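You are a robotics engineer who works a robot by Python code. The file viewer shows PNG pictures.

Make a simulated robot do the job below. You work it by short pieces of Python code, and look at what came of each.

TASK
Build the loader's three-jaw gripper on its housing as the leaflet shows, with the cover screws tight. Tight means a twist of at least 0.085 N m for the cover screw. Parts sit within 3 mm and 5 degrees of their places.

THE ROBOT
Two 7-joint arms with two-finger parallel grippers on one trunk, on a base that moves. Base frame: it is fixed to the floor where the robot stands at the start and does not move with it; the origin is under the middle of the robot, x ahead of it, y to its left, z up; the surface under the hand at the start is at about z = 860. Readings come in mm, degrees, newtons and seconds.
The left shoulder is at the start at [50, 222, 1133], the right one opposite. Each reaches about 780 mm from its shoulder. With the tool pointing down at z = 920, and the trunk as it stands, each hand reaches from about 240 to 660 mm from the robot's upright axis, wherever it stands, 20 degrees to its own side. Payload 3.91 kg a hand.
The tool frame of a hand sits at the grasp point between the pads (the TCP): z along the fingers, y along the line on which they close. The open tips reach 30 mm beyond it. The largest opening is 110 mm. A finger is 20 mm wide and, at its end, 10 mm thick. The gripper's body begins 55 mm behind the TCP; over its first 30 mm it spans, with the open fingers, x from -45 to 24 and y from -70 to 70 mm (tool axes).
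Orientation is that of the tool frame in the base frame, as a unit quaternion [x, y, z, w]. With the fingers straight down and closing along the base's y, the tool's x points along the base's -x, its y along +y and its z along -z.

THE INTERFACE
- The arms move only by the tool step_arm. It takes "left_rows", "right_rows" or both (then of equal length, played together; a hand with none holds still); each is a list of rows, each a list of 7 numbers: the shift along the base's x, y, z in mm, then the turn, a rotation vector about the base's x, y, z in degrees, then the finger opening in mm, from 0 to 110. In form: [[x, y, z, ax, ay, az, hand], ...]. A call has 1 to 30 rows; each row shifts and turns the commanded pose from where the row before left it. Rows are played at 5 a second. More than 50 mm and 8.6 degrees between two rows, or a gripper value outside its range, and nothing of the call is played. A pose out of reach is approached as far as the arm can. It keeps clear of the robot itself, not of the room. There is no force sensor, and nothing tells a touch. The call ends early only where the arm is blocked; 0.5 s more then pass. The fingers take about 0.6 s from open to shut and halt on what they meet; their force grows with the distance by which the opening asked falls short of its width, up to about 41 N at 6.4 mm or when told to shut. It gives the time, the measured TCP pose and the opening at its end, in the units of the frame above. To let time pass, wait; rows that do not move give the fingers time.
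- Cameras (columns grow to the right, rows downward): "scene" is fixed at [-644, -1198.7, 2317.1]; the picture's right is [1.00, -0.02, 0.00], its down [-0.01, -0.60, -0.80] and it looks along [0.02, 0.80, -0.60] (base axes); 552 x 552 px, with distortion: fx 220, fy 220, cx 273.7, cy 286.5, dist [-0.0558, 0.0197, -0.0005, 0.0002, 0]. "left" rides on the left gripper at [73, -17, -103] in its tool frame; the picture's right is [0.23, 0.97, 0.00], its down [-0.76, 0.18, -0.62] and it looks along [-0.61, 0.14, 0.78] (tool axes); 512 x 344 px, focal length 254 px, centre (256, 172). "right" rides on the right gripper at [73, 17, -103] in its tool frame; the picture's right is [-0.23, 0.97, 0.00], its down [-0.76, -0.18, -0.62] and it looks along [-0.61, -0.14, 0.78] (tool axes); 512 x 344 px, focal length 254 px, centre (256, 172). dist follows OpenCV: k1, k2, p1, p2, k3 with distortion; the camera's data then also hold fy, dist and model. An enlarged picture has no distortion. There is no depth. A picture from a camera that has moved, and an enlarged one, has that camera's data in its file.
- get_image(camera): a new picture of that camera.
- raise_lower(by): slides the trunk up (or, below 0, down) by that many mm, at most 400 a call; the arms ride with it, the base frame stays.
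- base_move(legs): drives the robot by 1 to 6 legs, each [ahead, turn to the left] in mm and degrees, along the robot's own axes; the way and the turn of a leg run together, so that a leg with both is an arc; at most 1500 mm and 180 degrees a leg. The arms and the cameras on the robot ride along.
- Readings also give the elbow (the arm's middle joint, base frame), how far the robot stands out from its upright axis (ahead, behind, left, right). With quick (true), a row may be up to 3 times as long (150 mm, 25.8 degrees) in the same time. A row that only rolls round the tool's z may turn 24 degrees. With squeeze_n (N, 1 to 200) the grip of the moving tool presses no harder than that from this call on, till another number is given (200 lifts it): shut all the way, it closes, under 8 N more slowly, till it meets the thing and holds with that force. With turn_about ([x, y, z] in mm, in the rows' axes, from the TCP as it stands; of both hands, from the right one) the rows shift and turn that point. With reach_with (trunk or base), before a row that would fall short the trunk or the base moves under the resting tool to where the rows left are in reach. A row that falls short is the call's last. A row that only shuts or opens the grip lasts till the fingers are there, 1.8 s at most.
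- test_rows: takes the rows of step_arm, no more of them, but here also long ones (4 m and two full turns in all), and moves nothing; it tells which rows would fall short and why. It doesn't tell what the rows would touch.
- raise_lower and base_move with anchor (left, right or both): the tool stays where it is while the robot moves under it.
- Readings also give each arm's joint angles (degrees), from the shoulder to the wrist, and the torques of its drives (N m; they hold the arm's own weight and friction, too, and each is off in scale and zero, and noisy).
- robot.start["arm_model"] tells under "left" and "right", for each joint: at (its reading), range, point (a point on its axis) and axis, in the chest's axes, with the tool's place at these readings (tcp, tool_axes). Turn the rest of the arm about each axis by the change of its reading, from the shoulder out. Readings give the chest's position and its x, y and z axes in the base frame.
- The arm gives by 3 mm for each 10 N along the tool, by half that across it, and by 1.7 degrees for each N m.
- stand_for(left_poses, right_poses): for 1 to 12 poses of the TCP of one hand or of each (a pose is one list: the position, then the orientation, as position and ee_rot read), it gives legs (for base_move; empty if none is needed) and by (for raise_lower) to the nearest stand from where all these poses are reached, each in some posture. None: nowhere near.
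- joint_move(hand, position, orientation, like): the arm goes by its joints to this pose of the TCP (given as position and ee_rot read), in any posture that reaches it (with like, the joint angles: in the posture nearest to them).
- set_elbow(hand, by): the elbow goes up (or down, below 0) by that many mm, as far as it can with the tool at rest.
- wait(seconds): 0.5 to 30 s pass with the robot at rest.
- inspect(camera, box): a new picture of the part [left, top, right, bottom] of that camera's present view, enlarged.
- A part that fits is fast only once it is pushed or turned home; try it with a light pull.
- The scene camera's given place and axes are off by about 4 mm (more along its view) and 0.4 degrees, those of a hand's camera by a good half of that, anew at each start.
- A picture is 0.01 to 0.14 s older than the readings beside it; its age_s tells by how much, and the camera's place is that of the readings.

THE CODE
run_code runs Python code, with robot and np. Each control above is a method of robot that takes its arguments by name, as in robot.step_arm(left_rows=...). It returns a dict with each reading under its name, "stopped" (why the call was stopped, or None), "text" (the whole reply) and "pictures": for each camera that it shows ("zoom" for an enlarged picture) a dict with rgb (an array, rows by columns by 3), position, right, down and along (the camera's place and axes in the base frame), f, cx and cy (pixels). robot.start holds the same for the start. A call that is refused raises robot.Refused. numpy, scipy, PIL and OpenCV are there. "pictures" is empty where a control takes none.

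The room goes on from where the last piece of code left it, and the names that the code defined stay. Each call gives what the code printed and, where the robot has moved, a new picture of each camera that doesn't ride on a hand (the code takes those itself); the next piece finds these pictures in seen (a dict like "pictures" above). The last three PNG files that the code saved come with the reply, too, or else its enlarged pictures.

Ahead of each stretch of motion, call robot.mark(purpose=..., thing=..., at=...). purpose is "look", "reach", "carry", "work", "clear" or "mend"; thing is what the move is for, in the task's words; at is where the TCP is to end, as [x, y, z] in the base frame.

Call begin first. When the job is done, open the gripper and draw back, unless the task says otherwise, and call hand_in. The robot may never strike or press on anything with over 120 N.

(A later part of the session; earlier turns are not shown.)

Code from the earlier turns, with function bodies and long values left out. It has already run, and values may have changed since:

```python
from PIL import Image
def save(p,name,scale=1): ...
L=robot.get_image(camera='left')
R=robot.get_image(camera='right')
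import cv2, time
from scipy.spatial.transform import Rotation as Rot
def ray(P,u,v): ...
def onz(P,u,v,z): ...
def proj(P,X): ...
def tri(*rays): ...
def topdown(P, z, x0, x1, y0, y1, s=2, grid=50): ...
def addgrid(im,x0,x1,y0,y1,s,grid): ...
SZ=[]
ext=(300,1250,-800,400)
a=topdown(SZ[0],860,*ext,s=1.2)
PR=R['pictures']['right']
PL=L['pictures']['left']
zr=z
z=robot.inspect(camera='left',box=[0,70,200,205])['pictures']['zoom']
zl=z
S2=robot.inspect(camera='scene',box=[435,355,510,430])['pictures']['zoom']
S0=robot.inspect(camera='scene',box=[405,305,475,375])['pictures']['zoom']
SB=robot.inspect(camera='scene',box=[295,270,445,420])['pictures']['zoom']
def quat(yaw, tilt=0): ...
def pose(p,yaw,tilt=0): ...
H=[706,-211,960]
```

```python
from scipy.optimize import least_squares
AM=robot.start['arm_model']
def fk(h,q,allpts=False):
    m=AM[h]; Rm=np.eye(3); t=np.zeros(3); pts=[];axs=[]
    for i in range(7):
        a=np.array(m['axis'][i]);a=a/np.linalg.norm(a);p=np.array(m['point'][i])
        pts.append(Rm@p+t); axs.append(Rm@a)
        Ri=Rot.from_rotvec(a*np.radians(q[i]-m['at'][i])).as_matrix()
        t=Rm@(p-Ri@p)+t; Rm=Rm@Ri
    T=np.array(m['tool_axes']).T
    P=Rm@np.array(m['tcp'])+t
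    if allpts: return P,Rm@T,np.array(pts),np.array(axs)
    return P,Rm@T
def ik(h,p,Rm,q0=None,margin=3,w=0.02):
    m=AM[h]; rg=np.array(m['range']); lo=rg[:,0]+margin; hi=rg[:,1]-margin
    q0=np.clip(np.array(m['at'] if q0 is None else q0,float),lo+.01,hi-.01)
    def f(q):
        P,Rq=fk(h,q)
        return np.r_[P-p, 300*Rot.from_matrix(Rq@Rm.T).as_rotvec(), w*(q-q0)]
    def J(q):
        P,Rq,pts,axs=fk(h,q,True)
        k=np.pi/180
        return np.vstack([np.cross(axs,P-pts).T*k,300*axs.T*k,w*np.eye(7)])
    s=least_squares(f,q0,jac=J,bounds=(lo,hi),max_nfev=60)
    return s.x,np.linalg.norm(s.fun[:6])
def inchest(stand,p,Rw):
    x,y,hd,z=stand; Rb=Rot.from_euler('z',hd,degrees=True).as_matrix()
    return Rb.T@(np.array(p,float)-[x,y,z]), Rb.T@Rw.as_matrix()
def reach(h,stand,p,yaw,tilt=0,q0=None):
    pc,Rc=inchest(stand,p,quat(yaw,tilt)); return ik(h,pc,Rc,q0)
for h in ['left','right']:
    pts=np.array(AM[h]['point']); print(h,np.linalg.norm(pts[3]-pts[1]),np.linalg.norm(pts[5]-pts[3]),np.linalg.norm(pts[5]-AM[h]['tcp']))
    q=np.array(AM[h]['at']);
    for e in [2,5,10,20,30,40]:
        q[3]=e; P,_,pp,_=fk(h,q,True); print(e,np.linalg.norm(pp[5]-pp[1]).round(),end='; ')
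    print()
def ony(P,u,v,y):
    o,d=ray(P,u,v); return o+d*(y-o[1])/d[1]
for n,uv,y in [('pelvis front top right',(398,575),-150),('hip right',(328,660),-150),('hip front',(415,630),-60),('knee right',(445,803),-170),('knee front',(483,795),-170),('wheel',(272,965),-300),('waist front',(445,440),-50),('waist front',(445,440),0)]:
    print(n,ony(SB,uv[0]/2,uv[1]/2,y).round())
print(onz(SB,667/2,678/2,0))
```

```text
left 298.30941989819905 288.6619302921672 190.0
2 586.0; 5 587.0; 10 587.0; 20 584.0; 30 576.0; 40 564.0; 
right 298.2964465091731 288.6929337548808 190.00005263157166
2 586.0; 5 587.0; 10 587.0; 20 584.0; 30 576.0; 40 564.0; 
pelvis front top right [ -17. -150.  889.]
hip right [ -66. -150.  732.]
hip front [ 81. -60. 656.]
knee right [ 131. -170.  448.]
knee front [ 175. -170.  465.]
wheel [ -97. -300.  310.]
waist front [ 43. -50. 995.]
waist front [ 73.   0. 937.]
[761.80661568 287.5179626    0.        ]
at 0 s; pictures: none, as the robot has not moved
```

```python
S1=robot.inspect(camera='scene',box=[448,297,512,361])['pictures']['zoom']
ang=np.radians(-20.8); nB=np.array([np.cos(ang),np.sin(ang),0]); lB=np.array([-np.sin(ang),np.cos(ang),0])
def ds(p): return np.array([p@nB,p@lB,p[2]]).round(1)
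def W(d,s,z): return d*nB+s*lB+np.array([0,0,z])
def onplane(P,u,v,n,c):
    o,d=ray(P,u,v); return o+d*(c-o@n)/(d@n)
br=onz(S1,297/2,938/2,862); bl=onz(S1,52/2,355/2,862); print(ds(br),ds(bl),ds(onz(S1,775/2,1058/2,862)))
print(ds(onplane(S1,1040/2,668/2,lB,br@lB)),ds(onplane(S1,640/2,70/2,lB,bl@lB)))
kb=onz(S2,845/2,562/2,860);print('holder corner',ds(kb), 'top', ds(onplane(S2,902/2,518/2,lB,kb@lB)))
tasks=dict(piston=('left',879,452,950),spring=('left',884,362,905),tip1=('left',691,504,893),jaw1=('left',684,445,910),slide1=('left',864,91,910),
 slide2L=('left',1052,97,910),slide2R=('right',1052,97,910),cover=('right',1025,-23,900),key=('right',973,-148,1010),sensor=('right',865,-376,920),slide3=('right',690,-324,910),cone=('right',691,-128,893),
 HL=('left',735,53,950),HLhi=('left',735,53,1080),HR=('right',735,53,950),HRhi=('right',735,53,1080))
for d0,s0,hd,z in [(415,70,-21,1133),(415,100,-15,1133),(415,120,-21,1133),(400,100,-10,1133)]:
    w=W(d0,s0,0); st=(w[0],w[1],hd,z); print(st)
    for k,(h,d,s,zz) in tasks.items():
        q,e=reach(h,st,W(d,s,zz),-21); print('  ',k,round(e,1),q.round())
```

```text
[923.2 149.9 862. ] [924.8 566.4 862. ] [1111.7  146.7  862. ]
[1073.2  149.9 1121.2] [1074.7  566.4 1120.2]
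holder corner [ 994.6 -173.3  860. ] top [ 995.  -173.3  902.1]
(np.float64(412.8101430729156), np.float64(-81.93159205165585), -21, 1133)
   piston 0.0 [  94.   65.  -94.   90.  -88.   90. -156.]
   spring 0.0 [  89.   56.  -96.   95.  -91.   84. -141.]
   tip1 0.0 [  92.  103. -102.  123.  -96.   82. -159.]
   jaw1 0.0 [  93.  100. -101.  133.  -96.   85. -146.]
   slide1 0.0 [  89.   17.  -95.   89.  -91.   85. -108.]
   slide2L 26.9 [  87.  -14.  -93.    8.  -88.   84. -158.]
   slide2R 44.2 [  86.  -19.  -87.    8.  -95.   83. -153.]
   cover 0.0 [  85.    1.  -86.   29.  -96.   87. -152.]
   key 0.0 [  93.   31.  -81.   66.  -92.  100. -145.]
   sensor 0.0 [  82.   70.  -84.   85.  -92.   88. -166.]
   slide3 0.0 [  86.  100.  -94.  130.  -94.   84. -150.]
   cone 0.0 [  75.   62.  -87.  141. -103.   89. -101.]
   HL 0.0 [ 93.  13. -91. 112. -88.  88. -81.]
   HLhi 0.0 [108.  13. -81. 106. -70.  98. -84.]
   HR 0.0 [ 84.  19. -83. 117. -93.  97. -83.]
   HRhi 0.0 [106.  19. -78. 111. -70. 100. -85.]
(np.float64(423.46335194515973), np.float64(-53.88682175977543), -15, 1133)
   piston 0.0 [  93.   53.  -93.   86.  -88.   90. -152.]
   spring 0.0 [  89.   42.  -95.   89.  -91.   84. -139.]
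   tip1 0.0 [  91.   90. -102.  124.  -96.   81. -151.]
   jaw1 0.0 [  92.   85. -100.  133.  -95.   84. -138.]
   slide1 0.0 [  89.    3.  -96.   77.  -89.   84. -112.]
   slide2L 55.7 [  87.  -20.  -90.   12.  -92.   81. -153.]
   slide2R 14.8 [  86.  -11.  -85.    8.  -96.   86. -155.]
   cover 0.0 [  83.   21.  -85.   50.  -97.   88. -145.]
   key 0.0 [  92.   46.  -80.   74.  -92.  101. -145.]
   sensor 6.4 [  91.   82.  -95.   86.  -90.   85. -169.]
   slide3 0.0 [  90.  114.  -98.  128.  -95.   84. -159.]
   cone 19.7 [  87.   77. -101.  141. -100.   82. -109.]
   HL 0.0 [ 94.   1. -92. 102. -87.  87. -85.]
   HLhi 0.0 [108.   1. -81.  96. -71.  97. -89.]
   HR 0.0 [ 84.  33. -82. 126. -92.  97. -81.]
   HRhi 0.0 [106.  32. -78. 119. -67. 100. -83.]
(np.float64(430.56549119332243), np.float64(-35.19030823185514), -21, 1133)
   piston 0.0 [  93.   61.  -93.   94.  -88.   90. -147.]
   spring 0.0 [  89.   50.  -95.   96.  -92.   84. -134.]
   tip1 0.0 [  91.   99. -103.  130.  -98.   82. -148.]
   jaw1 0.0 [  92.   93. -101.  139.  -96.   85. -133.]
   slide1 0.0 [  89.    8.  -95.   81.  -90.   85. -107.]
   slide2L 41.7 [  87.  -19.  -95.    8.  -87.   82. -154.]
   slide2R 29.2 [  86.  -15.  -86.    8.  -95.   84. -157.]
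   cover 0.0 [  84.   10.  -85.   37.  -96.   88. -153.]
   key 0.0 [  93.   37.  -81.   65.  -92.  101. -152.]
   sensor 19.7 [  93.   72.  -98.   81.  -90.   84. -169.]
   slide3 0.0 [  88.  104.  -95.  122.  -93.   84. -161.]
   cone 0.0 [  77.   74.  -89.  141. -101.   85. -113.]
   HL 0.0 [ 94.   4. -92. 103. -87.  87. -81.]
   HLhi 0.0 [108.   3. -82.  97. -71.  97. -84.]
   HR 0.0 [ 84.  30. -82. 124. -92.  97. -87.]
   HRhi 0.0 [105.  29. -78. 117. -69. 101. -88.]
(np.float64(409.4409667992195), np.float64(-48.56021732365339), -10, 1133)
   piston 0.0 [  92.   41.  -93.   75.  -88.   89. -157.]
   spring 0.0 [  88.   32.  -95.   78.  -90.   84. -144.]
   tip1 0.0 [  90.   78. -100.  118.  -95.   81. -151.]
   jaw1 0.0 [  91.   73.  -98.  126.  -94.   84. -138.]
   slide1 0.0 [  89.   -6.  -96.   65.  -88.   84. -120.]
   slide2L 86.3 [  86.  -20.  -90.   19.  -93.   79. -151.]
   slide2R 9.9 [  86.   -5.  -85.    8.  -96.   86. -156.]
   cover 0.0 [  83.   27.  -84.   53.  -97.   88. -144.]
   key 0.0 [  92.   52.  -80.   75.  -92.  101. -146.]
   sensor 10.1 [  96.   88. -100.   87.  -90.   85. -169.]
   slide3 0.0 [  92.  120.  -99.  127.  -95.   85. -161.]
   cone 22.1 [  88.   84. -103.  141.  -99.   82. -111.]
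   HL 0.0 [ 94.  -5. -92.  94. -86.  87. -92.]
   HLhi 0.0 [108.  -5. -81.  88. -72.  97. -95.]
   HR 0.0 [ 84.  39. -82. 128. -91.  96. -81.]
   HRhi 0.0 [106.  38. -78. 121. -67. 101. -82.]
at 0 s; pictures: 021_zoom.png
```

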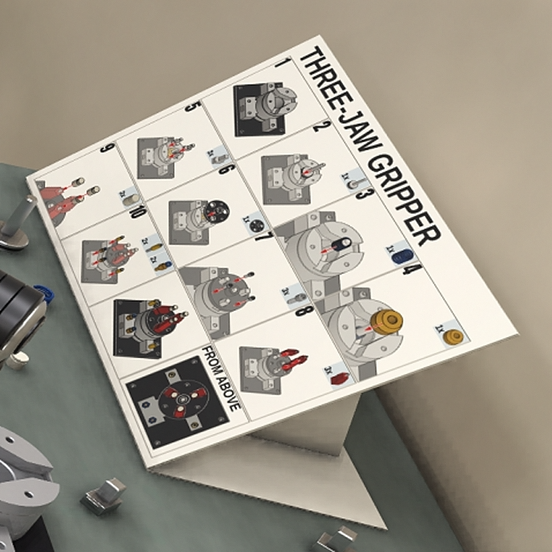

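```python
robot.mark(purpose='reach',thing='piston (drive up to the bench)',at=[982,111,1000])
r=robot.base_move(legs=[[420,-21]]); print(r['text'])
ST=r
def cam(c,box=None):
    if box is None: r=robot.get_image(camera=c); P=r['pictures'][c]
    else: r=robot.inspect(camera=c,box=[float(b) for b in box]); P=r['pictures']['zoom']
    P['cam']=c
    return P
A_L=cam('left');A_R=cam('right'); save(A_L,'l.png',2);save(A_R,'r.png',2)
```

```text
t: 2.7
left_position: [789.5, -207.6, 1189.5]
left_ee_rot: [0.183, 0.983, 0.0, 0.001]
left_gripper_width: 110.1
left_joint angles: [115.7, 11.8, -76.8, 78.8, -67.2, 111.6, -105.6]
left_joint torques: [13.96, 1.92, 5.41, -1.87, -0.06, -0.25, -0.1]
left_elbow: [798.9, 58.2, 1265.8]
right_position: [703.8, -551.7, 1102.6]
right_ee_rot: [0.182, 0.983, 0.0, 0.0]
right_gripper_width: 109.9
right_joint angles: [100.7, 58.7, -74.3, 90.2, -83.7, 114.8, -146.2]
right_joint torques: [8.49, -0.84, 6.96, 0.19, -0.01, 0.0, 0.0]
right_elbow: [446.8, -589.8, 1169.3]
trunk travel left (down, up): [-375.0, 107.0]
robot x, y, heading: [411.1, -78.8, -21.1]
stands out: [492.0, 293.0, 330.0, 532.0]
chest position: [409.9, -75.8, 1132.7]
chest axes: [[0.9334, -0.3588, 0.0003], [0.3588, 0.9334, 0.0], [-0.0003, 0.0001, 1.0]]
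at 3 s; pictures: scene, l.png, r.png
```

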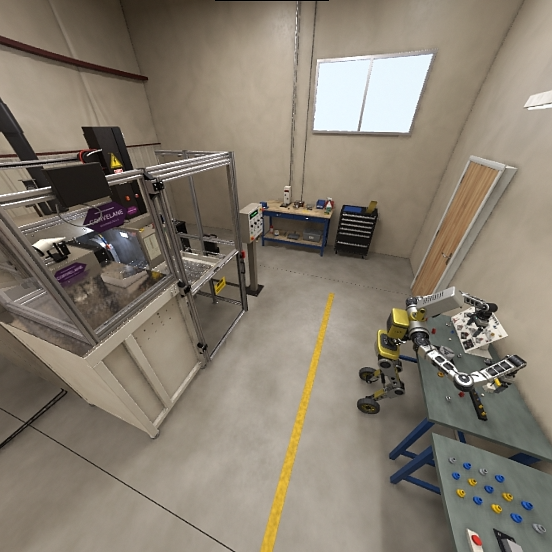

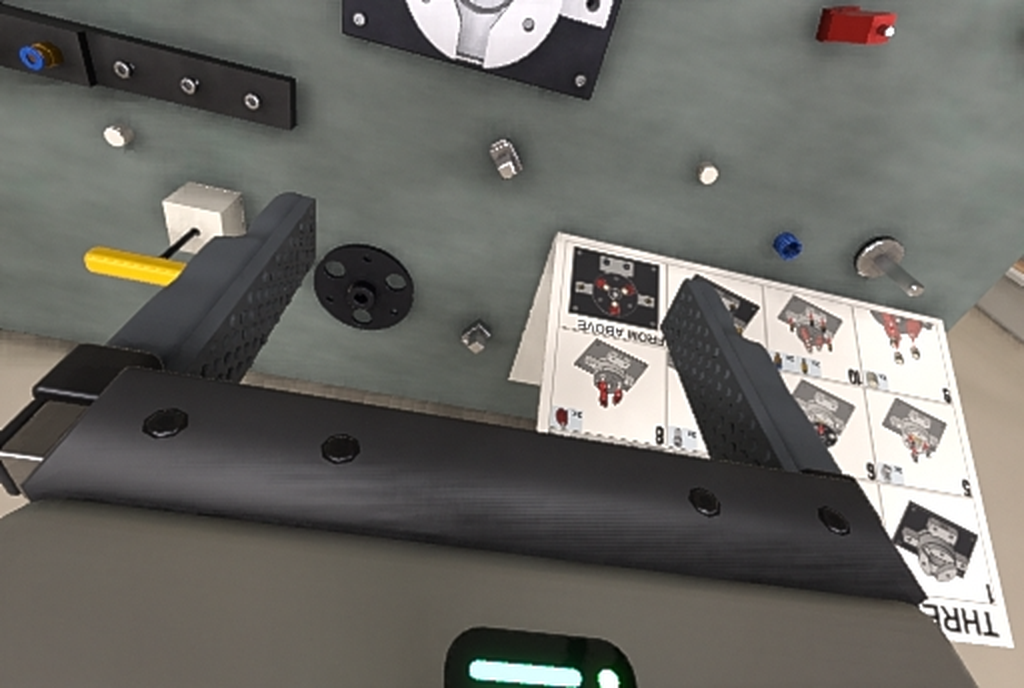

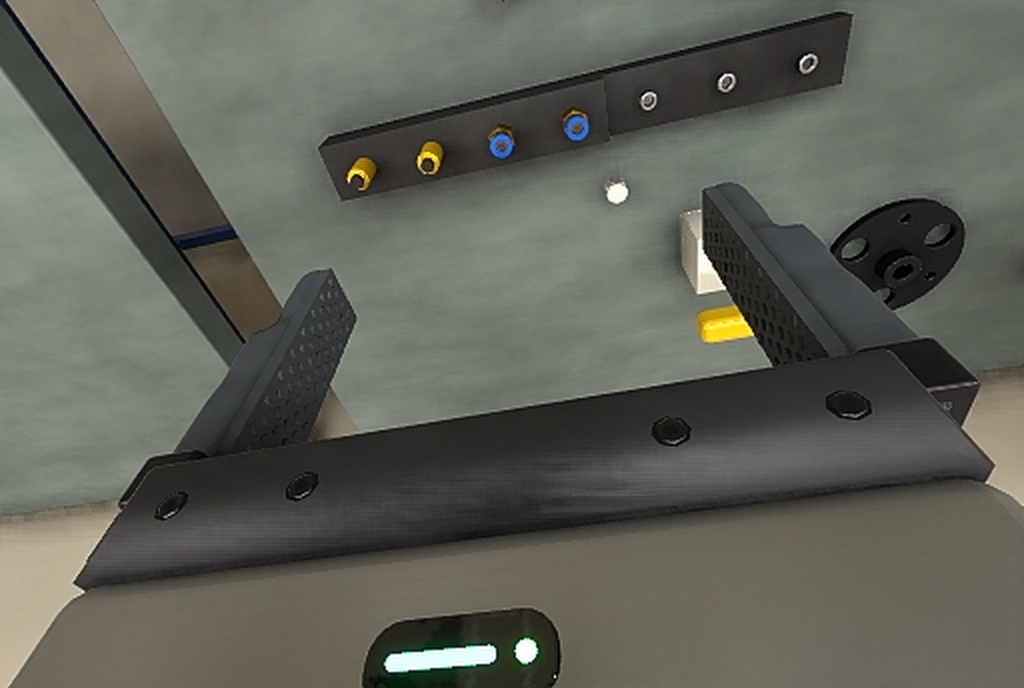

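```python
import pickle
def hires(c,box=(0,0,512,232),k=6):
    tw,th=(512/k,344/k) if c!='scene' else (552/k,552/k)
    x0,y0,x1,y1=box
    nx=int(np.ceil((x1-x0)/tw-1e-6)); ny=int(np.ceil((y1-y0)/th-1e-6))
    x0=max(0,min(x0,512-nx*tw)); y0=max(0,min(y0,344-ny*th))
    out=np.zeros((ny*344,nx*512,3),np.uint8); P0=None
    for j in range(ny):
        for i in range(nx):
            P=cam(c,[x0+i*tw,y0+j*th,min(512,x0+(i+1)*tw),min(344,y0+(j+1)*th)])
            if P0 is None: P0=dict(P)
            ox=P0['cx']-P['cx']; oy=P0['cy']-P['cy']
            if abs(ox-i*512)>.3 or abs(oy-j*344)>.3 or abs(P['f']-P0['f'])>.5: print('tile off',i,j,ox,oy,P['f'])
            out[j*344:(j+1)*344,i*512:(i+1)*512]=P['rgb']
    P0['rgb']=out
    return P0
t0=time.time()
A_L=hires('left',(0,0,512,344)); A_R=hires('right',(0,0,512,172))
print(time.time()-t0,A_L['rgb'].shape,{k:v for k,v in A_L.items() if k!='rgb'})
def crop(P,box,scale=1):
    x0,y0,x1,y1=[int(round(b)) for b in box]
    Hh,Ww=P['rgb'].shape[:2]
    pad=np.zeros((y1-y0,x1-x0,3),np.uint8)
    a,b,c,d=max(x0,0),max(y0,0),min(x1,Ww),min(y1,Hh)
    if c>a and d>b: pad[b-y0:d-y0,a-x0:c-x0]=P['rgb'][b:d,a:c]
    Q=dict(P); Q['rgb']=cv2.resize(pad,None,fx=scale,fy=scale,interpolation=cv2.INTER_CUBIC) if scale!=1 else pad
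    Q['f']=P['f']*scale;Q['cx']=(P['cx']-x0)*scale;Q['cy']=(P['cy']-y0)*scale
    return Q
Image.fromarray(A_L['rgb'][650:2000,1550:3072][::-1,::-1]).save('a.png')
Image.fromarray(A_L['rgb'][0:1150,850:1950][::-1,::-1]).save('b.png')
Image.fromarray(A_R['rgb'][0:1032,900:2950][::-1,::-1]).save('c.png')
```

```text
tile off 1 0 513.1999999999999 1.2000000000000455 1521.8
tile off 2 0 1024.6 0.0 1523.5
tile off 3 0 1536.6 0.0 1523.5
tile off 4 0 2048.0 1.2000000000000455 1521.8
tile off 5 0 2561.2 0.0 1523.5
tile off 0 1 2.3999999999998636 345.0000000000001 1521.2
tile off 1 1 513.4999999999999 345.0000000000001 1521.2
tile off 2 1 1025.0 345.0000000000001 1521.2
tile off 3 1 1536.1999999999998 345.0000000000001 1521.2
tile off 4 1 2047.6999999999998 345.0000000000001 1521.2
tile off 5 1 2558.8 345.0000000000001 1521.2
tile off 0 2 0.0 688.4000000000001 1523.5
tile off 1 2 513.1999999999999 688.6000000000001 1521.8
tile off 2 2 1024.6 688.4000000000001 1523.5
tile off 3 2 1536.6 688.4000000000001 1523.5
tile off 4 2 2048.0 688.6000000000001 1521.8
tile off 5 2 2561.2 688.4000000000001 1523.5
tile off 0 3 0.0 1032.4 1523.5
tile off 1 3 513.1999999999999 1032.2 1521.8
tile off 2 3 1024.6 1032.4 1523.5
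tile off 3 3 1536.6 1032.4 1523.5
tile off 4 3 2048.0 1032.2 1521.8
tile off 5 3 2561.2 1032.4 1523.5
tile off 0 4 2.3999999999998636 1375.8000000000002 1521.2
tile off 1 4 513.4999999999999 1375.8000000000002 1521.2
tile off 2 4 1025.0 1375.8000000000002 1521.2
tile off 3 4 1536.1999999999998 1375.8000000000002 1521.2
tile off 4 4 2047.6999999999998 1375.8000000000002 1521.2
tile off 5 4 2558.8 1375.8000000000002 1521.2
tile off 0 5 0.0 1720.8000000000002 1523.5
tile off 1 5 513.1999999999999 1719.6000000000001 1521.8
tile off 2 5 1024.6 1720.8000000000002 1523.5
tile off 3 5 1536.6 1720.8000000000002 1523.5
tile off 4 5 2048.0 1719.6000000000001 1521.8
tile off 5 5 2561.2 1720.8000000000002 1523.5
tile off 1 0 513.1999999999999 1.2000000000000455 1521.8
tile off 2 0 1024.6 0.0 1523.5
tile off 3 0 1536.6 0.0 1523.5
tile off 4 0 2048.0 1.2000000000000455 1521.8
tile off 5 0 2561.2 0.0 1523.5
tile off 0 1 2.3999999999998636 345.0000000000001 1521.2
tile off 1 1 513.4999999999999 345.0000000000001 1521.2
tile off 2 1 1025.0 345.0000000000001 1521.2
tile off 3 1 1536.1999999999998 345.0000000000001 1521.2
tile off 4 1 2047.6999999999998 345.0000000000001 1521.2
tile off 5 1 2558.8 345.0000000000001 1521.2
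tile off 0 2 0.0 688.4000000000001 1523.5
tile off 1 2 513.1999999999999 688.6000000000001 1521.8
tile off 2 2 1024.6 688.4000000000001 1523.5
tile off 3 2 1536.6 688.4000000000001 1523.5
tile off 4 2 2048.0 688.6000000000001 1521.8
tile off 5 2 2561.2 688.4000000000001 1523.5
15.032380104064941 (2064, 3072, 3) {'position': array([ 715.4, -196.6, 1291. ]), 'right': array([ 1.384e-01,  9.904e-01, -6.000e-04]), 'down': array([ 0.7748, -0.1079,  0.623 ]), 'along': array([ 0.6169, -0.0867, -0.7822]), 'f': 1523.5, 'cx': 1536.6, 'cy': 1032.4, 'age_s': 0.035, 'cam': 'left'}
at 3 s; pictures: a.png, b.png
```

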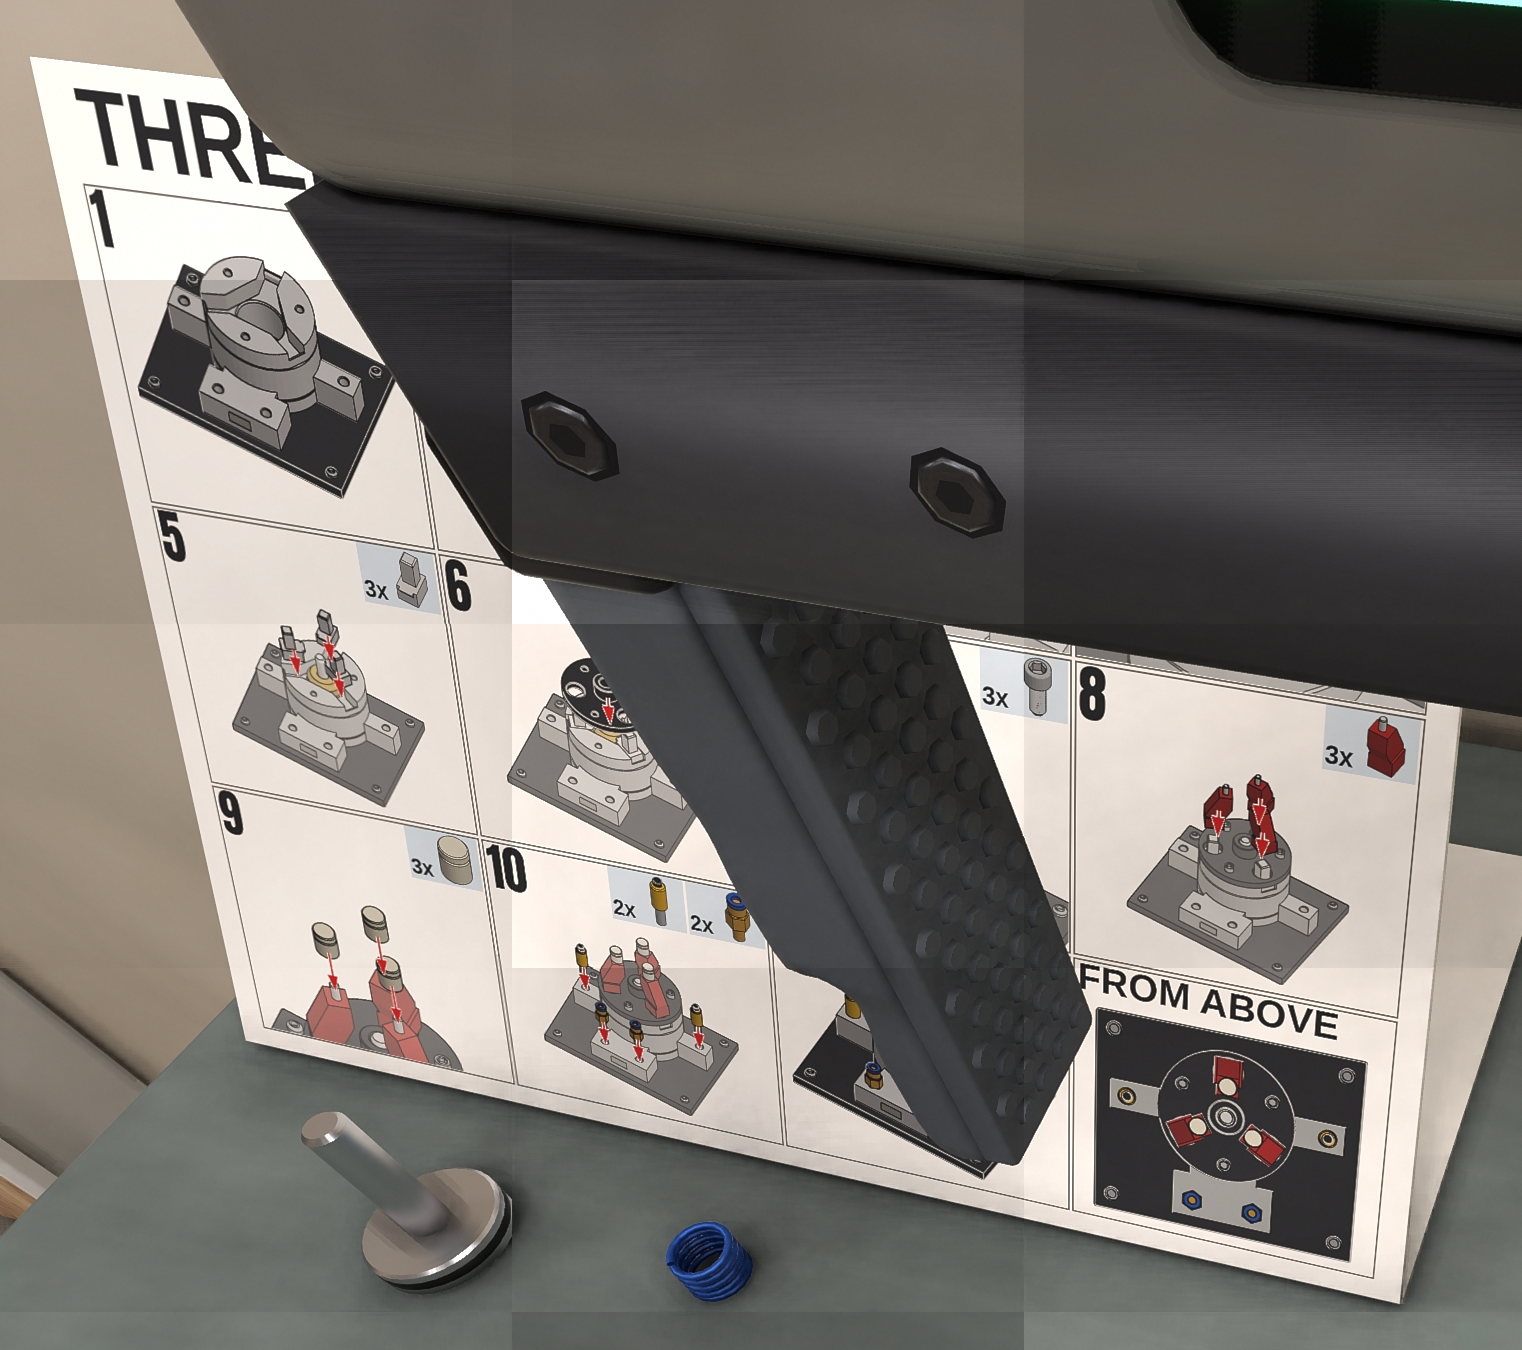

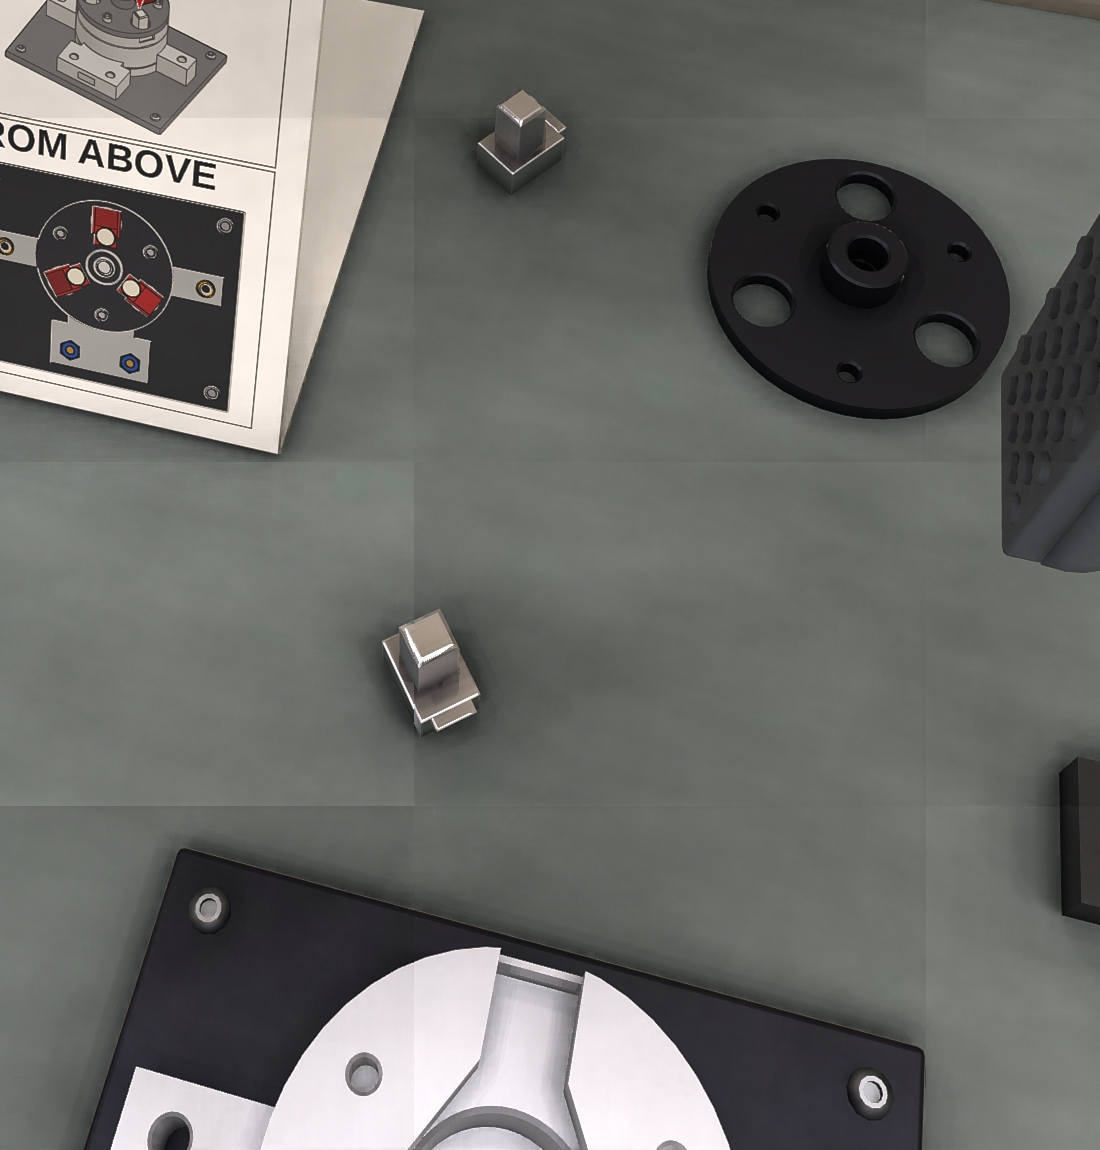

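```python
F0=253.83
def hires(c,box=(0,0,512,232),k=6):
    tw,th=85.0,57.0
    x0,y0,x1,y1=[float(b) for b in box]
    x0=max(0,np.floor(x0));y0=max(0,np.floor(y0));x1=min(512,np.ceil(x1));y1=min(344,np.ceil(y1))
    def starts(a,b,t,lim):
        if b-a<=t: return [float(np.clip(np.round((a+b-t)/2),0,lim-t))]
        n=int(np.ceil((b-a-t)/(t-2)))+1
        return list(np.round(np.linspace(a,b-t,n)))
    xs=starts(x0,x1,tw,512); ys=starts(y0,y1,th,344)
    x0=xs[0];y0=ys[0];x1=xs[-1]+tw;y1=ys[-1]+th
    Wd,Hh=int((x1-x0)*k),int((y1-y0)*k)
    out=np.zeros((Hh,Wd,3),np.uint8); f=F0*k; cx=(256-x0)*k; cy=(172-y0)*k
    for y in ys:
        for x in xs:
            P=cam(c,[x,y,x+tw,y+th]); s=f/P['f']
            M=np.array([[s,0,cx-s*P['cx']+0.5*s-0.5],[0,s,cy-s*P['cy']+0.5*s-0.5]])
            w=cv2.warpAffine(P['rgb'],M,(Wd,Hh),flags=cv2.INTER_CUBIC,borderMode=cv2.BORDER_REPLICATE)
            a,b=int((x-x0)*k),int((y-y0)*k); m0=6 if x>x0 else 0; m1=6 if y>y0 else 0
            out[b+m1:b+int(th*k),a+m0:a+int(tw*k)]=w[b+m1:b+int(th*k),a+m0:a+int(tw*k)]
    Q=dict(P);Q.update(rgb=out,f=f,cx=cx,cy=cy)
    return Q
def jpgpng(im,name): Image.fromarray(np.ascontiguousarray(im)).save(name)
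A_L=hires('left',(0,0,512,232)); A_R=hires('right',(140,0,512,172))
jpgpng(cv2.resize(A_R['rgb'][::-1,::-1],None,fx=.7,fy=.7,interpolation=cv2.INTER_AREA),'c.png')
s5=hires('left',(425,190,490,240)); jpgpng(cv2.resize(s5['rgb'][::-1,::-1],None,fx=2.5,fy=2.5,interpolation=cv2.INTER_CUBIC),'a.png')
```

```text
at 3 s; pictures: c.png, a.png
```

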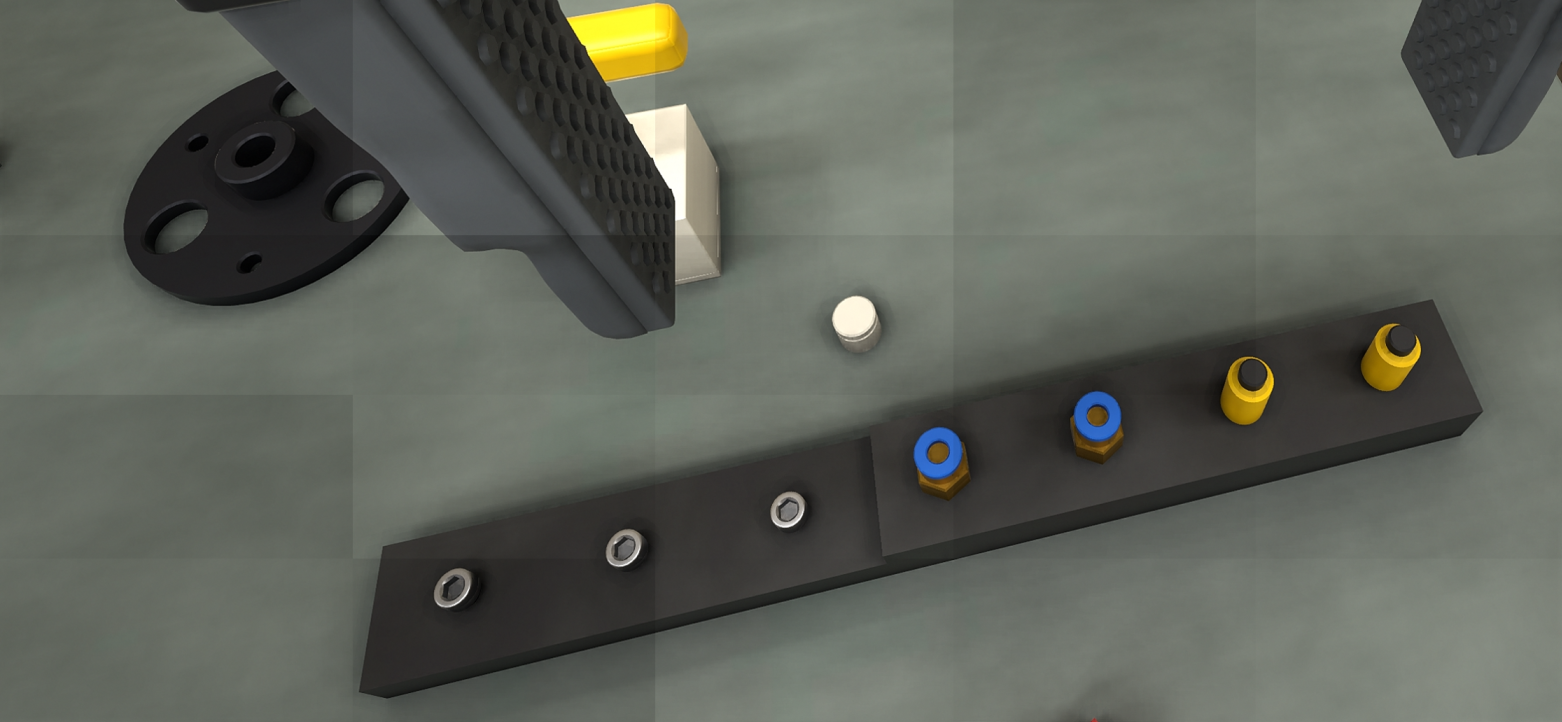

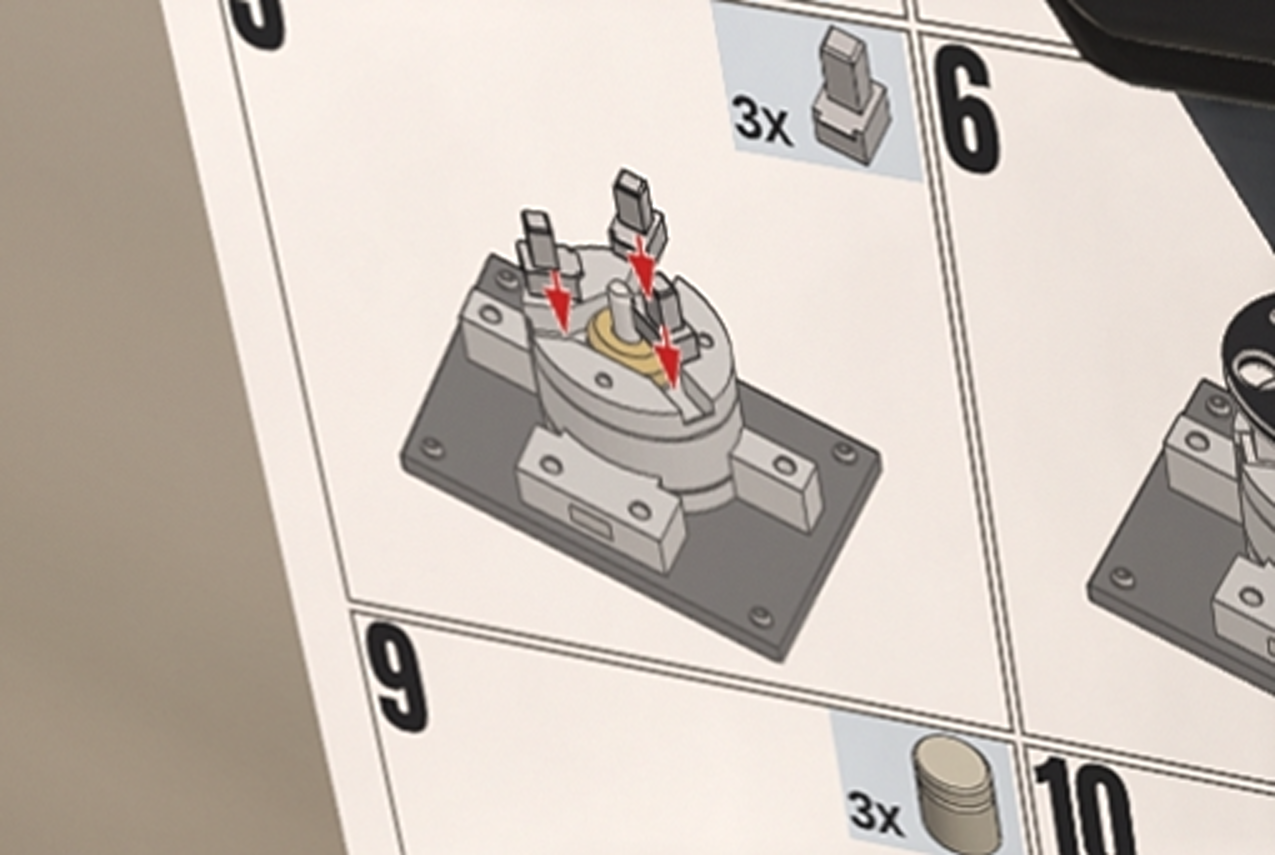

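```python
r=robot.get_image(camera='left'); print({k:v for k,v in r.items() if k!='pictures'}); print({k:v for k,v in r['pictures']['left'].items() if k!='rgb'})
r=robot.get_image(camera='right'); print({k:v for k,v in r['pictures']['right'].items() if k!='rgb'})
r=robot.test_rows(left_rows=[[0,0,0,0,0,0,110]]); print({k:v for k,v in r.items() if k!='pictures'})
print([m for m in dir(robot) if not m.startswith('_')])
for h,P,S in [('left',PL,robot.start),('left',A_L,ST),('right',PR,robot.start),('right',A_R,ST)]:
    Rt=Rot.from_quat(S[h+'_ee_rot']).as_matrix()
    print(h,Rt.T@(P['position']-S[h+'_position']), (Rt.T@np.c_[P['right'],P['down'],P['along']]).T.round(4).tolist())
```

```text
{'stopped': None, 'text': 'taken', 'taken': ''}
{'position': array([ 715.4, -196.6, 1291. ]), 'right': array([ 1.384e-01,  9.904e-01, -6.000e-04]), 'down': array([ 0.7748, -0.1079,  0.623 ]), 'along': array([ 0.6169, -0.0867, -0.7822]), 'f': 253.8, 'cx': 256.0, 'cy': 172.0, 'age_s': 0.035}
{'position': array([ 640.1, -510. , 1205.5]), 'right': array([5.617e-01, 8.274e-01, 8.000e-04]), 'down': array([ 0.6477, -0.4402,  0.6218]), 'along': array([ 0.5149, -0.3487, -0.7831]), 'f': 253.8, 'cx': 256.0, 'cy': 172.0, 'age_s': 0.041}
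{'stopped': None, 'text': 'every row is in reach', 'every row is in reach': ''}
['Refused', 'start']
left [  73.   -17.6 -103.8] [[0.2272, 0.9738, 0.0001], [-0.7615, 0.1778, -0.6232], [-0.6069, 0.1416, 0.782]]
left [  72.89452459  -16.36520651 -101.64953665] [[0.2273, 0.9739, 0.0005], [-0.7629, 0.1784, -0.6214], [-0.6052, 0.1408, 0.7834]]
right [  73.74010552   17.85275989 -102.05275989] [[-0.2258, 0.9742, -0.0003], [-0.7621, -0.1768, -0.6228], [-0.6067, -0.1404, 0.7824]]
right [  74.40704784   16.12982431 -102.9       ] [[-0.2282, 0.9737, -0.0008], [-0.7624, -0.1791, -0.6218], [-0.6056, -0.1412, 0.7831]]
at 3 s; pictures: scene
```

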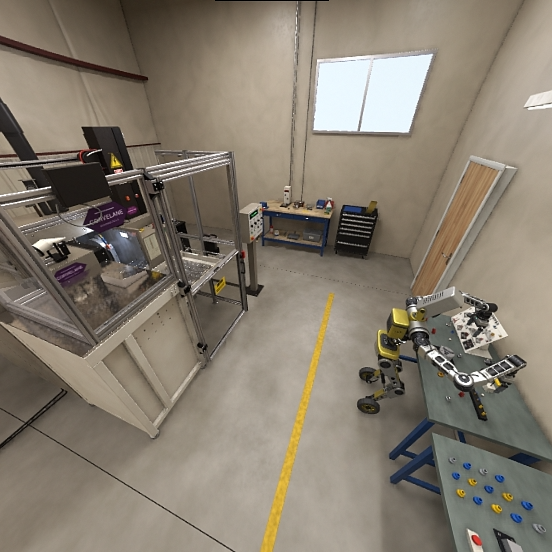

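```python
src=r'''
import numpy as np, cv2
from PIL import Image
from scipy.optimize import least_squares
from scipy.spatial.transform import Rotation as Rot
def camR(P):
    M=np.c_[P['right'],P['down'],P['along']]; u,_,vt=np.linalg.svd(M); return u@vt
def setpose(P,Rm,t):
    Q=dict(P); Q.update(right=Rm[:,0].copy(),down=Rm[:,1].copy(),along=Rm[:,2].copy(),position=np.array(t,float)); return Q
def look(P,X,mm,px=700,up=None,py=None):
    X=np.asarray(X,float); a=X-P['position']; D=np.linalg.norm(a); a=a/D
    if up is None: up=np.array([0,0,1.])+0.3*np.array([0.935,-0.355,0])*(abs(a[2])>0.97)
    r=np.cross(a,up); r/=np.linalg.norm(r); d=np.cross(a,r)
    py=py or px
    Q=dict(P); Q.update(right=r,down=d,along=a,f=px*D/mm,cx=px/2,cy=py/2)
    K=lambda p:np.array([[p['f'],0,p['cx']-.5],[0,p['f'],p['cy']-.5],[0,0,1]])
    Hm=K(P)@camR(P).T@camR(Q)@np.linalg.inv(K(Q))
    im=P['rgb']
    if Q['f']<0.7*P['f']: im=cv2.GaussianBlur(im,(0,0),0.35*P['f']/Q['f'])
    Q['rgb']=cv2.warpPerspective(im,Hm,(px,py),flags=cv2.INTER_CUBIC|cv2.WARP_INVERSE_MAP)
    return Q
def prj(P,X):
    X=np.asarray(X,float)-P['position']; a=X@P['along']
    return np.stack([P['cx']+P['f']*(X@P['right'])/a, P['cy']+P['f']*(X@P['down'])/a],-1)
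def draw(P,curves,col=(0,255,0),im=None,dots=False):
    im=np.ascontiguousarray(P['rgb'].copy() if im is None else im)
    for c in curves:
        uv=prj(P,np.atleast_2d(c))-.5
        if not np.all(np.abs(uv)<1e5): continue
        if len(uv)==1: cv2.drawMarker(im,tuple(int(round(v)) for v in uv[0]),col,cv2.MARKER_CROSS,12,1)
        elif dots:
            for p in uv: cv2.circle(im,tuple(int(round(v*16)) for v in p),18,col,-1,cv2.LINE_AA,4)
        else: cv2.polylines(im,[np.round(uv*16).astype(np.int32)],False,col,1,cv2.LINE_AA,4)
    return im
def ticks(im,step=100):
    im=np.ascontiguousarray(im.copy())
    for u in range(step,im.shape[1],step):
        cv2.line(im,(u,0),(u,8),(255,255,0),1); cv2.putText(im,str(u),(u-14,20),0,.4,(255,255,0),1)
    for v in range(step,im.shape[0],step):
        cv2.line(im,(0,v),(8,v),(255,255,0),1); cv2.putText(im,str(v),(9,v+4),0,.4,(255,255,0),1)
    return im
def gam(im,g=0.6): return (255*(im/255.)**g).astype(np.uint8)
def out(name,*ims,cols=None):
    ims=[i['rgb'] if isinstance(i,dict) else i for i in ims]
    cols=cols or len(ims); h=max(i.shape[0] for i in ims); w=max(i.shape[1] for i in ims)
    rows=(len(ims)+cols-1)//cols; big=np.zeros((rows*h,cols*w,3),np.uint8)
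    for k,i in enumerate(ims): big[k//cols*h:k//cols*h+i.shape[0],k%cols*w:k%cols*w+i.shape[1]]=i
    Image.fromarray(ticks(big)).save(name)
def circ(x,y,z,r,P=None,part='full',n=40,a0=None,a1=None):
    if a0 is not None: t=np.radians(np.linspace(a0,a1,n))
    elif part=='full': t=np.linspace(0,2*np.pi,n)
    else:
        v=P['position'][:2]-[x,y]; b=np.arctan2(v[1],v[0]); w=np.radians(70)
        t=np.linspace(b-w,b+w,n//2)+(np.pi if part=='far' else 0)
    return np.c_[x+r*np.cos(t),y+r*np.sin(t),np.full(len(t),float(z))]
def seg(a,b,n=12,m=0.0):
    t=np.linspace(m,1-m,n)[:,None]; return np.asarray(a,float)*(1-t)+np.asarray(b,float)*t
def sil(x,y,z0,z1,r,P,n=12):
    v=P['position'][:2]-[x,y]; D=np.linalg.norm(v); b=np.arctan2(v[1],v[0]); w=np.arccos(min(1,r/D))
    return [seg([x+r*np.cos(b+s*w),y+r*np.sin(b+s*w),z0],[x+r*np.cos(b+s*w),y+r*np.sin(b+s*w),z1],n) for s in(-1,1)]
def prep(P):
    if P.get('_id')!=id(P['rgb']):
        P['_g']=cv2.GaussianBlur((np.sqrt(P['rgb'].astype(np.float32))*16),(0,0),0.9); P['_id']=id(P['rgb'])
    return P['_g']
def findedges(P,curves,w,thr=2.0,mask=None):
    g=prep(P); UV=[];NN=[]
    for c in curves:
        uv=prj(P,c); t=np.gradient(uv,axis=0); t/=np.linalg.norm(t,axis=1)[:,None]+1e-9
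        UV.append(uv);NN.append(np.c_[-t[:,1],t[:,0]])
    UV=np.vstack(UV);NN=np.vstack(NN); s=np.arange(-w-1,w+1.01,.5); T=np.c_[NN[:,1],-NN[:,0]]
    prof=0
    for o in(-2,-1,0,1,2):
        xy=(UV[:,None]+o*T[:,None]+s[None,:,None]*NN[:,None]-.5).astype(np.float32)
        prof=prof+cv2.remap(g,xy[...,0],xy[...,1],cv2.INTER_LINEAR,borderMode=cv2.BORDER_REPLICATE)/5
    d=np.linalg.norm(prof[:,2:]-prof[:,:-2],axis=2)/1.732; ss=s[1:-1]
    pk=(d[:,1:-1]>=d[:,2:])&(d[:,1:-1]>=d[:,:-2])
    sc=np.where(pk,np.minimum(d[:,1:-1],25)**.7*np.exp(-.5*(ss[1:-1]/(0.8*w))**2),0)
    k=sc.argmax(1)+1; i=np.arange(len(k)); a,b,c=d[i,k-1],d[i,k],d[i,k+1]
    off=ss[k]+.5*np.clip(.5*(a-c)/(a-2*b+c-1e-9),-1,1)
    Hh,Ww=g.shape[:2]
    ok=(b>thr)&(sc.max(1)>0)&(UV[:,0]>w)&(UV[:,0]<Ww-w)&(UV[:,1]>w)&(UV[:,1]<Hh-w)
    if mask is not None: ok&=mask(P,UV,np.vstack(curves))
    return UV+off[:,None]*NN,NN,ok
def efit(fn,x0,sig,ws=(10,6,4,3),thr=2.0,mask=None,verbose=True,extra=None):
    # fn(x)-> list of (P,curves); sig: prior sigma per parameter (0 = fixed)
    x0=np.array(x0,float); sig=np.array(sig,float); fr=sig>0; x=x0.copy()
    for w in ws:
        E=[findedges(P,c,w,thr,mask) for P,c in fn(x)]
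        def res(y):
            z=x.copy(); z[fr]=y; o=[]
            for (P,c),(uv,n,ok) in zip(fn(z),E):
                e=((prj(P,np.vstack(c))-uv)*n).sum(1)[ok]; s=max(0.7,w/5)
                o.append(np.sign(e)*s*np.sqrt(np.log1p((e/s)**2))/1.5)
            o.append((y-x0[fr])/sig[fr])
            if extra: o.append(extra(z))
            return np.concatenate(o)
        s=least_squares(res,x[fr],x_scale=np.minimum(sig[fr],1)); x[fr]=s.x
    e=np.concatenate([((prj(P,np.vstack(c))-uv)*n).sum(1)[ok] for (P,c),(uv,n,ok) in zip(fn(x),E)])
    sd=np.zeros(len(x)); sd[fr]=np.sqrt(np.diag(np.linalg.pinv(s.jac.T@s.jac)))
    if verbose: print('fit',x.round(2).tolist(),'sd',sd.round(2).tolist(),'n',len(e),'/',sum(len(o[2]) for o in E),'med px %.2f'%np.median(abs(e)))
    return x
'''
open('vis.py','w').write(src); exec(src)
V1=look(A_L,[982,111,890],130);V2=look(A_L,[955,25,870],70)
out('a.png',V1,V2)
V3=look(S0,[982,111,890],130); out('b.png',V3)
```

```text
at 3 s; pictures: a.png, b.png
```

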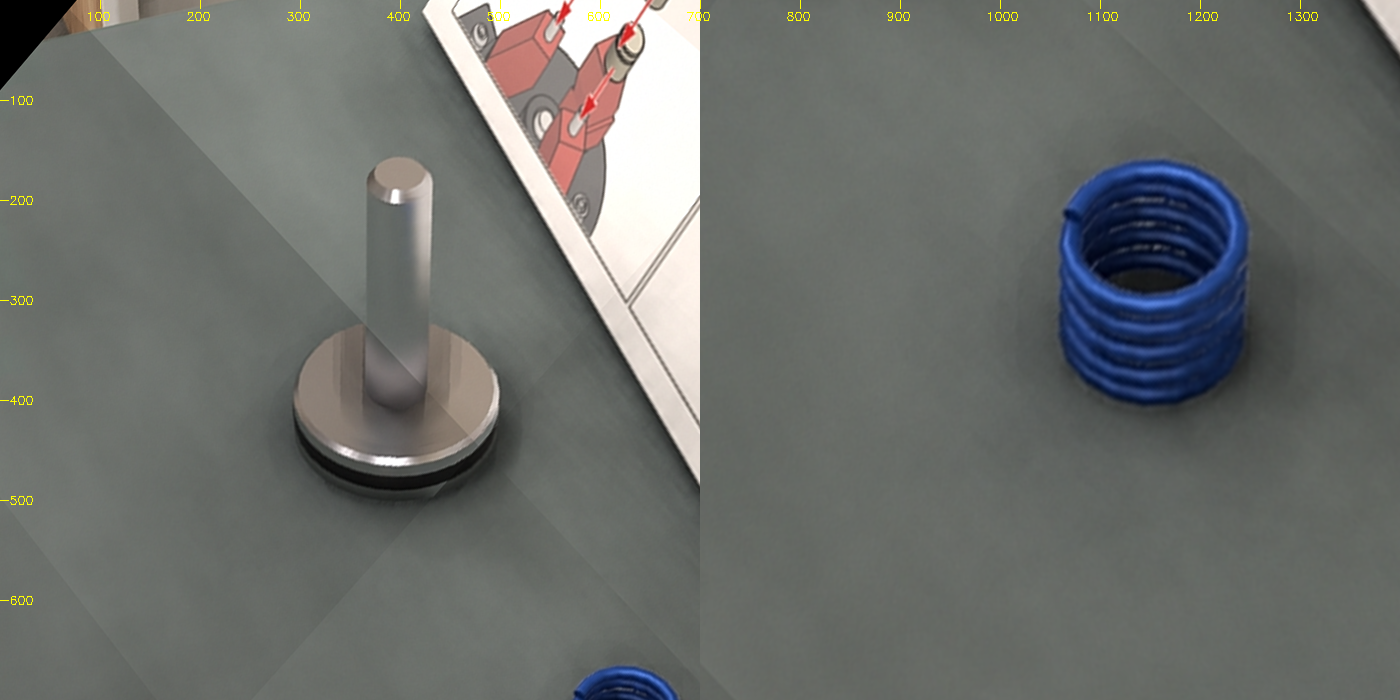

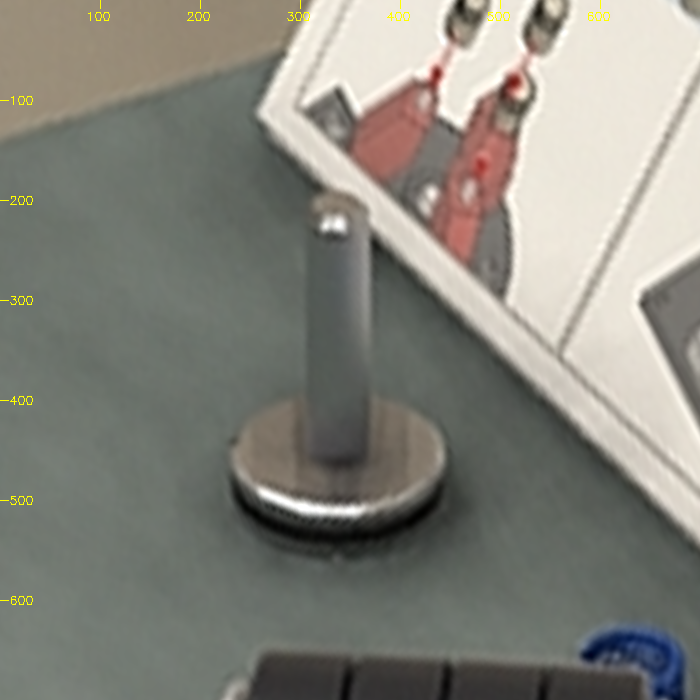

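```python
def onvert(P,u,v,xy):
    o,d=ray(P,u,v); t=((np.array(xy[:2])-o[:2])@d[:2])/(d[:2]@d[:2]); return o+t*d
def scale_at(P,X): return ((np.array(X)-P['position'])@P['along'])/P['f']
b=onz(V1,396,422,860); print('piston base',b)
t=onvert(V1,400,174,b); print('top',t,'rod d',66*scale_at(V1,t)); d=onvert(V1,397,388,b); print('disc top',d,206*scale_at(V1,d))
b2=onz(V2,1152-700,331,860); t2=onvert(V2,1155-700,236,b2); print('spring',b2,t2,187*scale_at(V2,t2))
print(tri(ray(V1,400,174),ray(V3,339,205)))
V1=look(A_L,[740,-205,900],180,900);V2=look(S0,[715,-215,900],200,900)
out('a.png',V1,V2)
```

```text
piston base [995.62136087 113.02209951 860.        ]
top [995.65626373 112.99050375 924.25642541] rod d 11.901105603737062
disc top [995.69101548 112.95903056 869.4223222 ] 39.722337395232096
spring [969.61295532  24.25199054 860.        ] [969.65664197  24.20168467 875.49295084] 18.767370865714618
(array([1029.43635525,  151.12164173,  880.27581924]), [0.7880955893299308, 0.7880955893302442])
at 3 s; pictures: a.png
```

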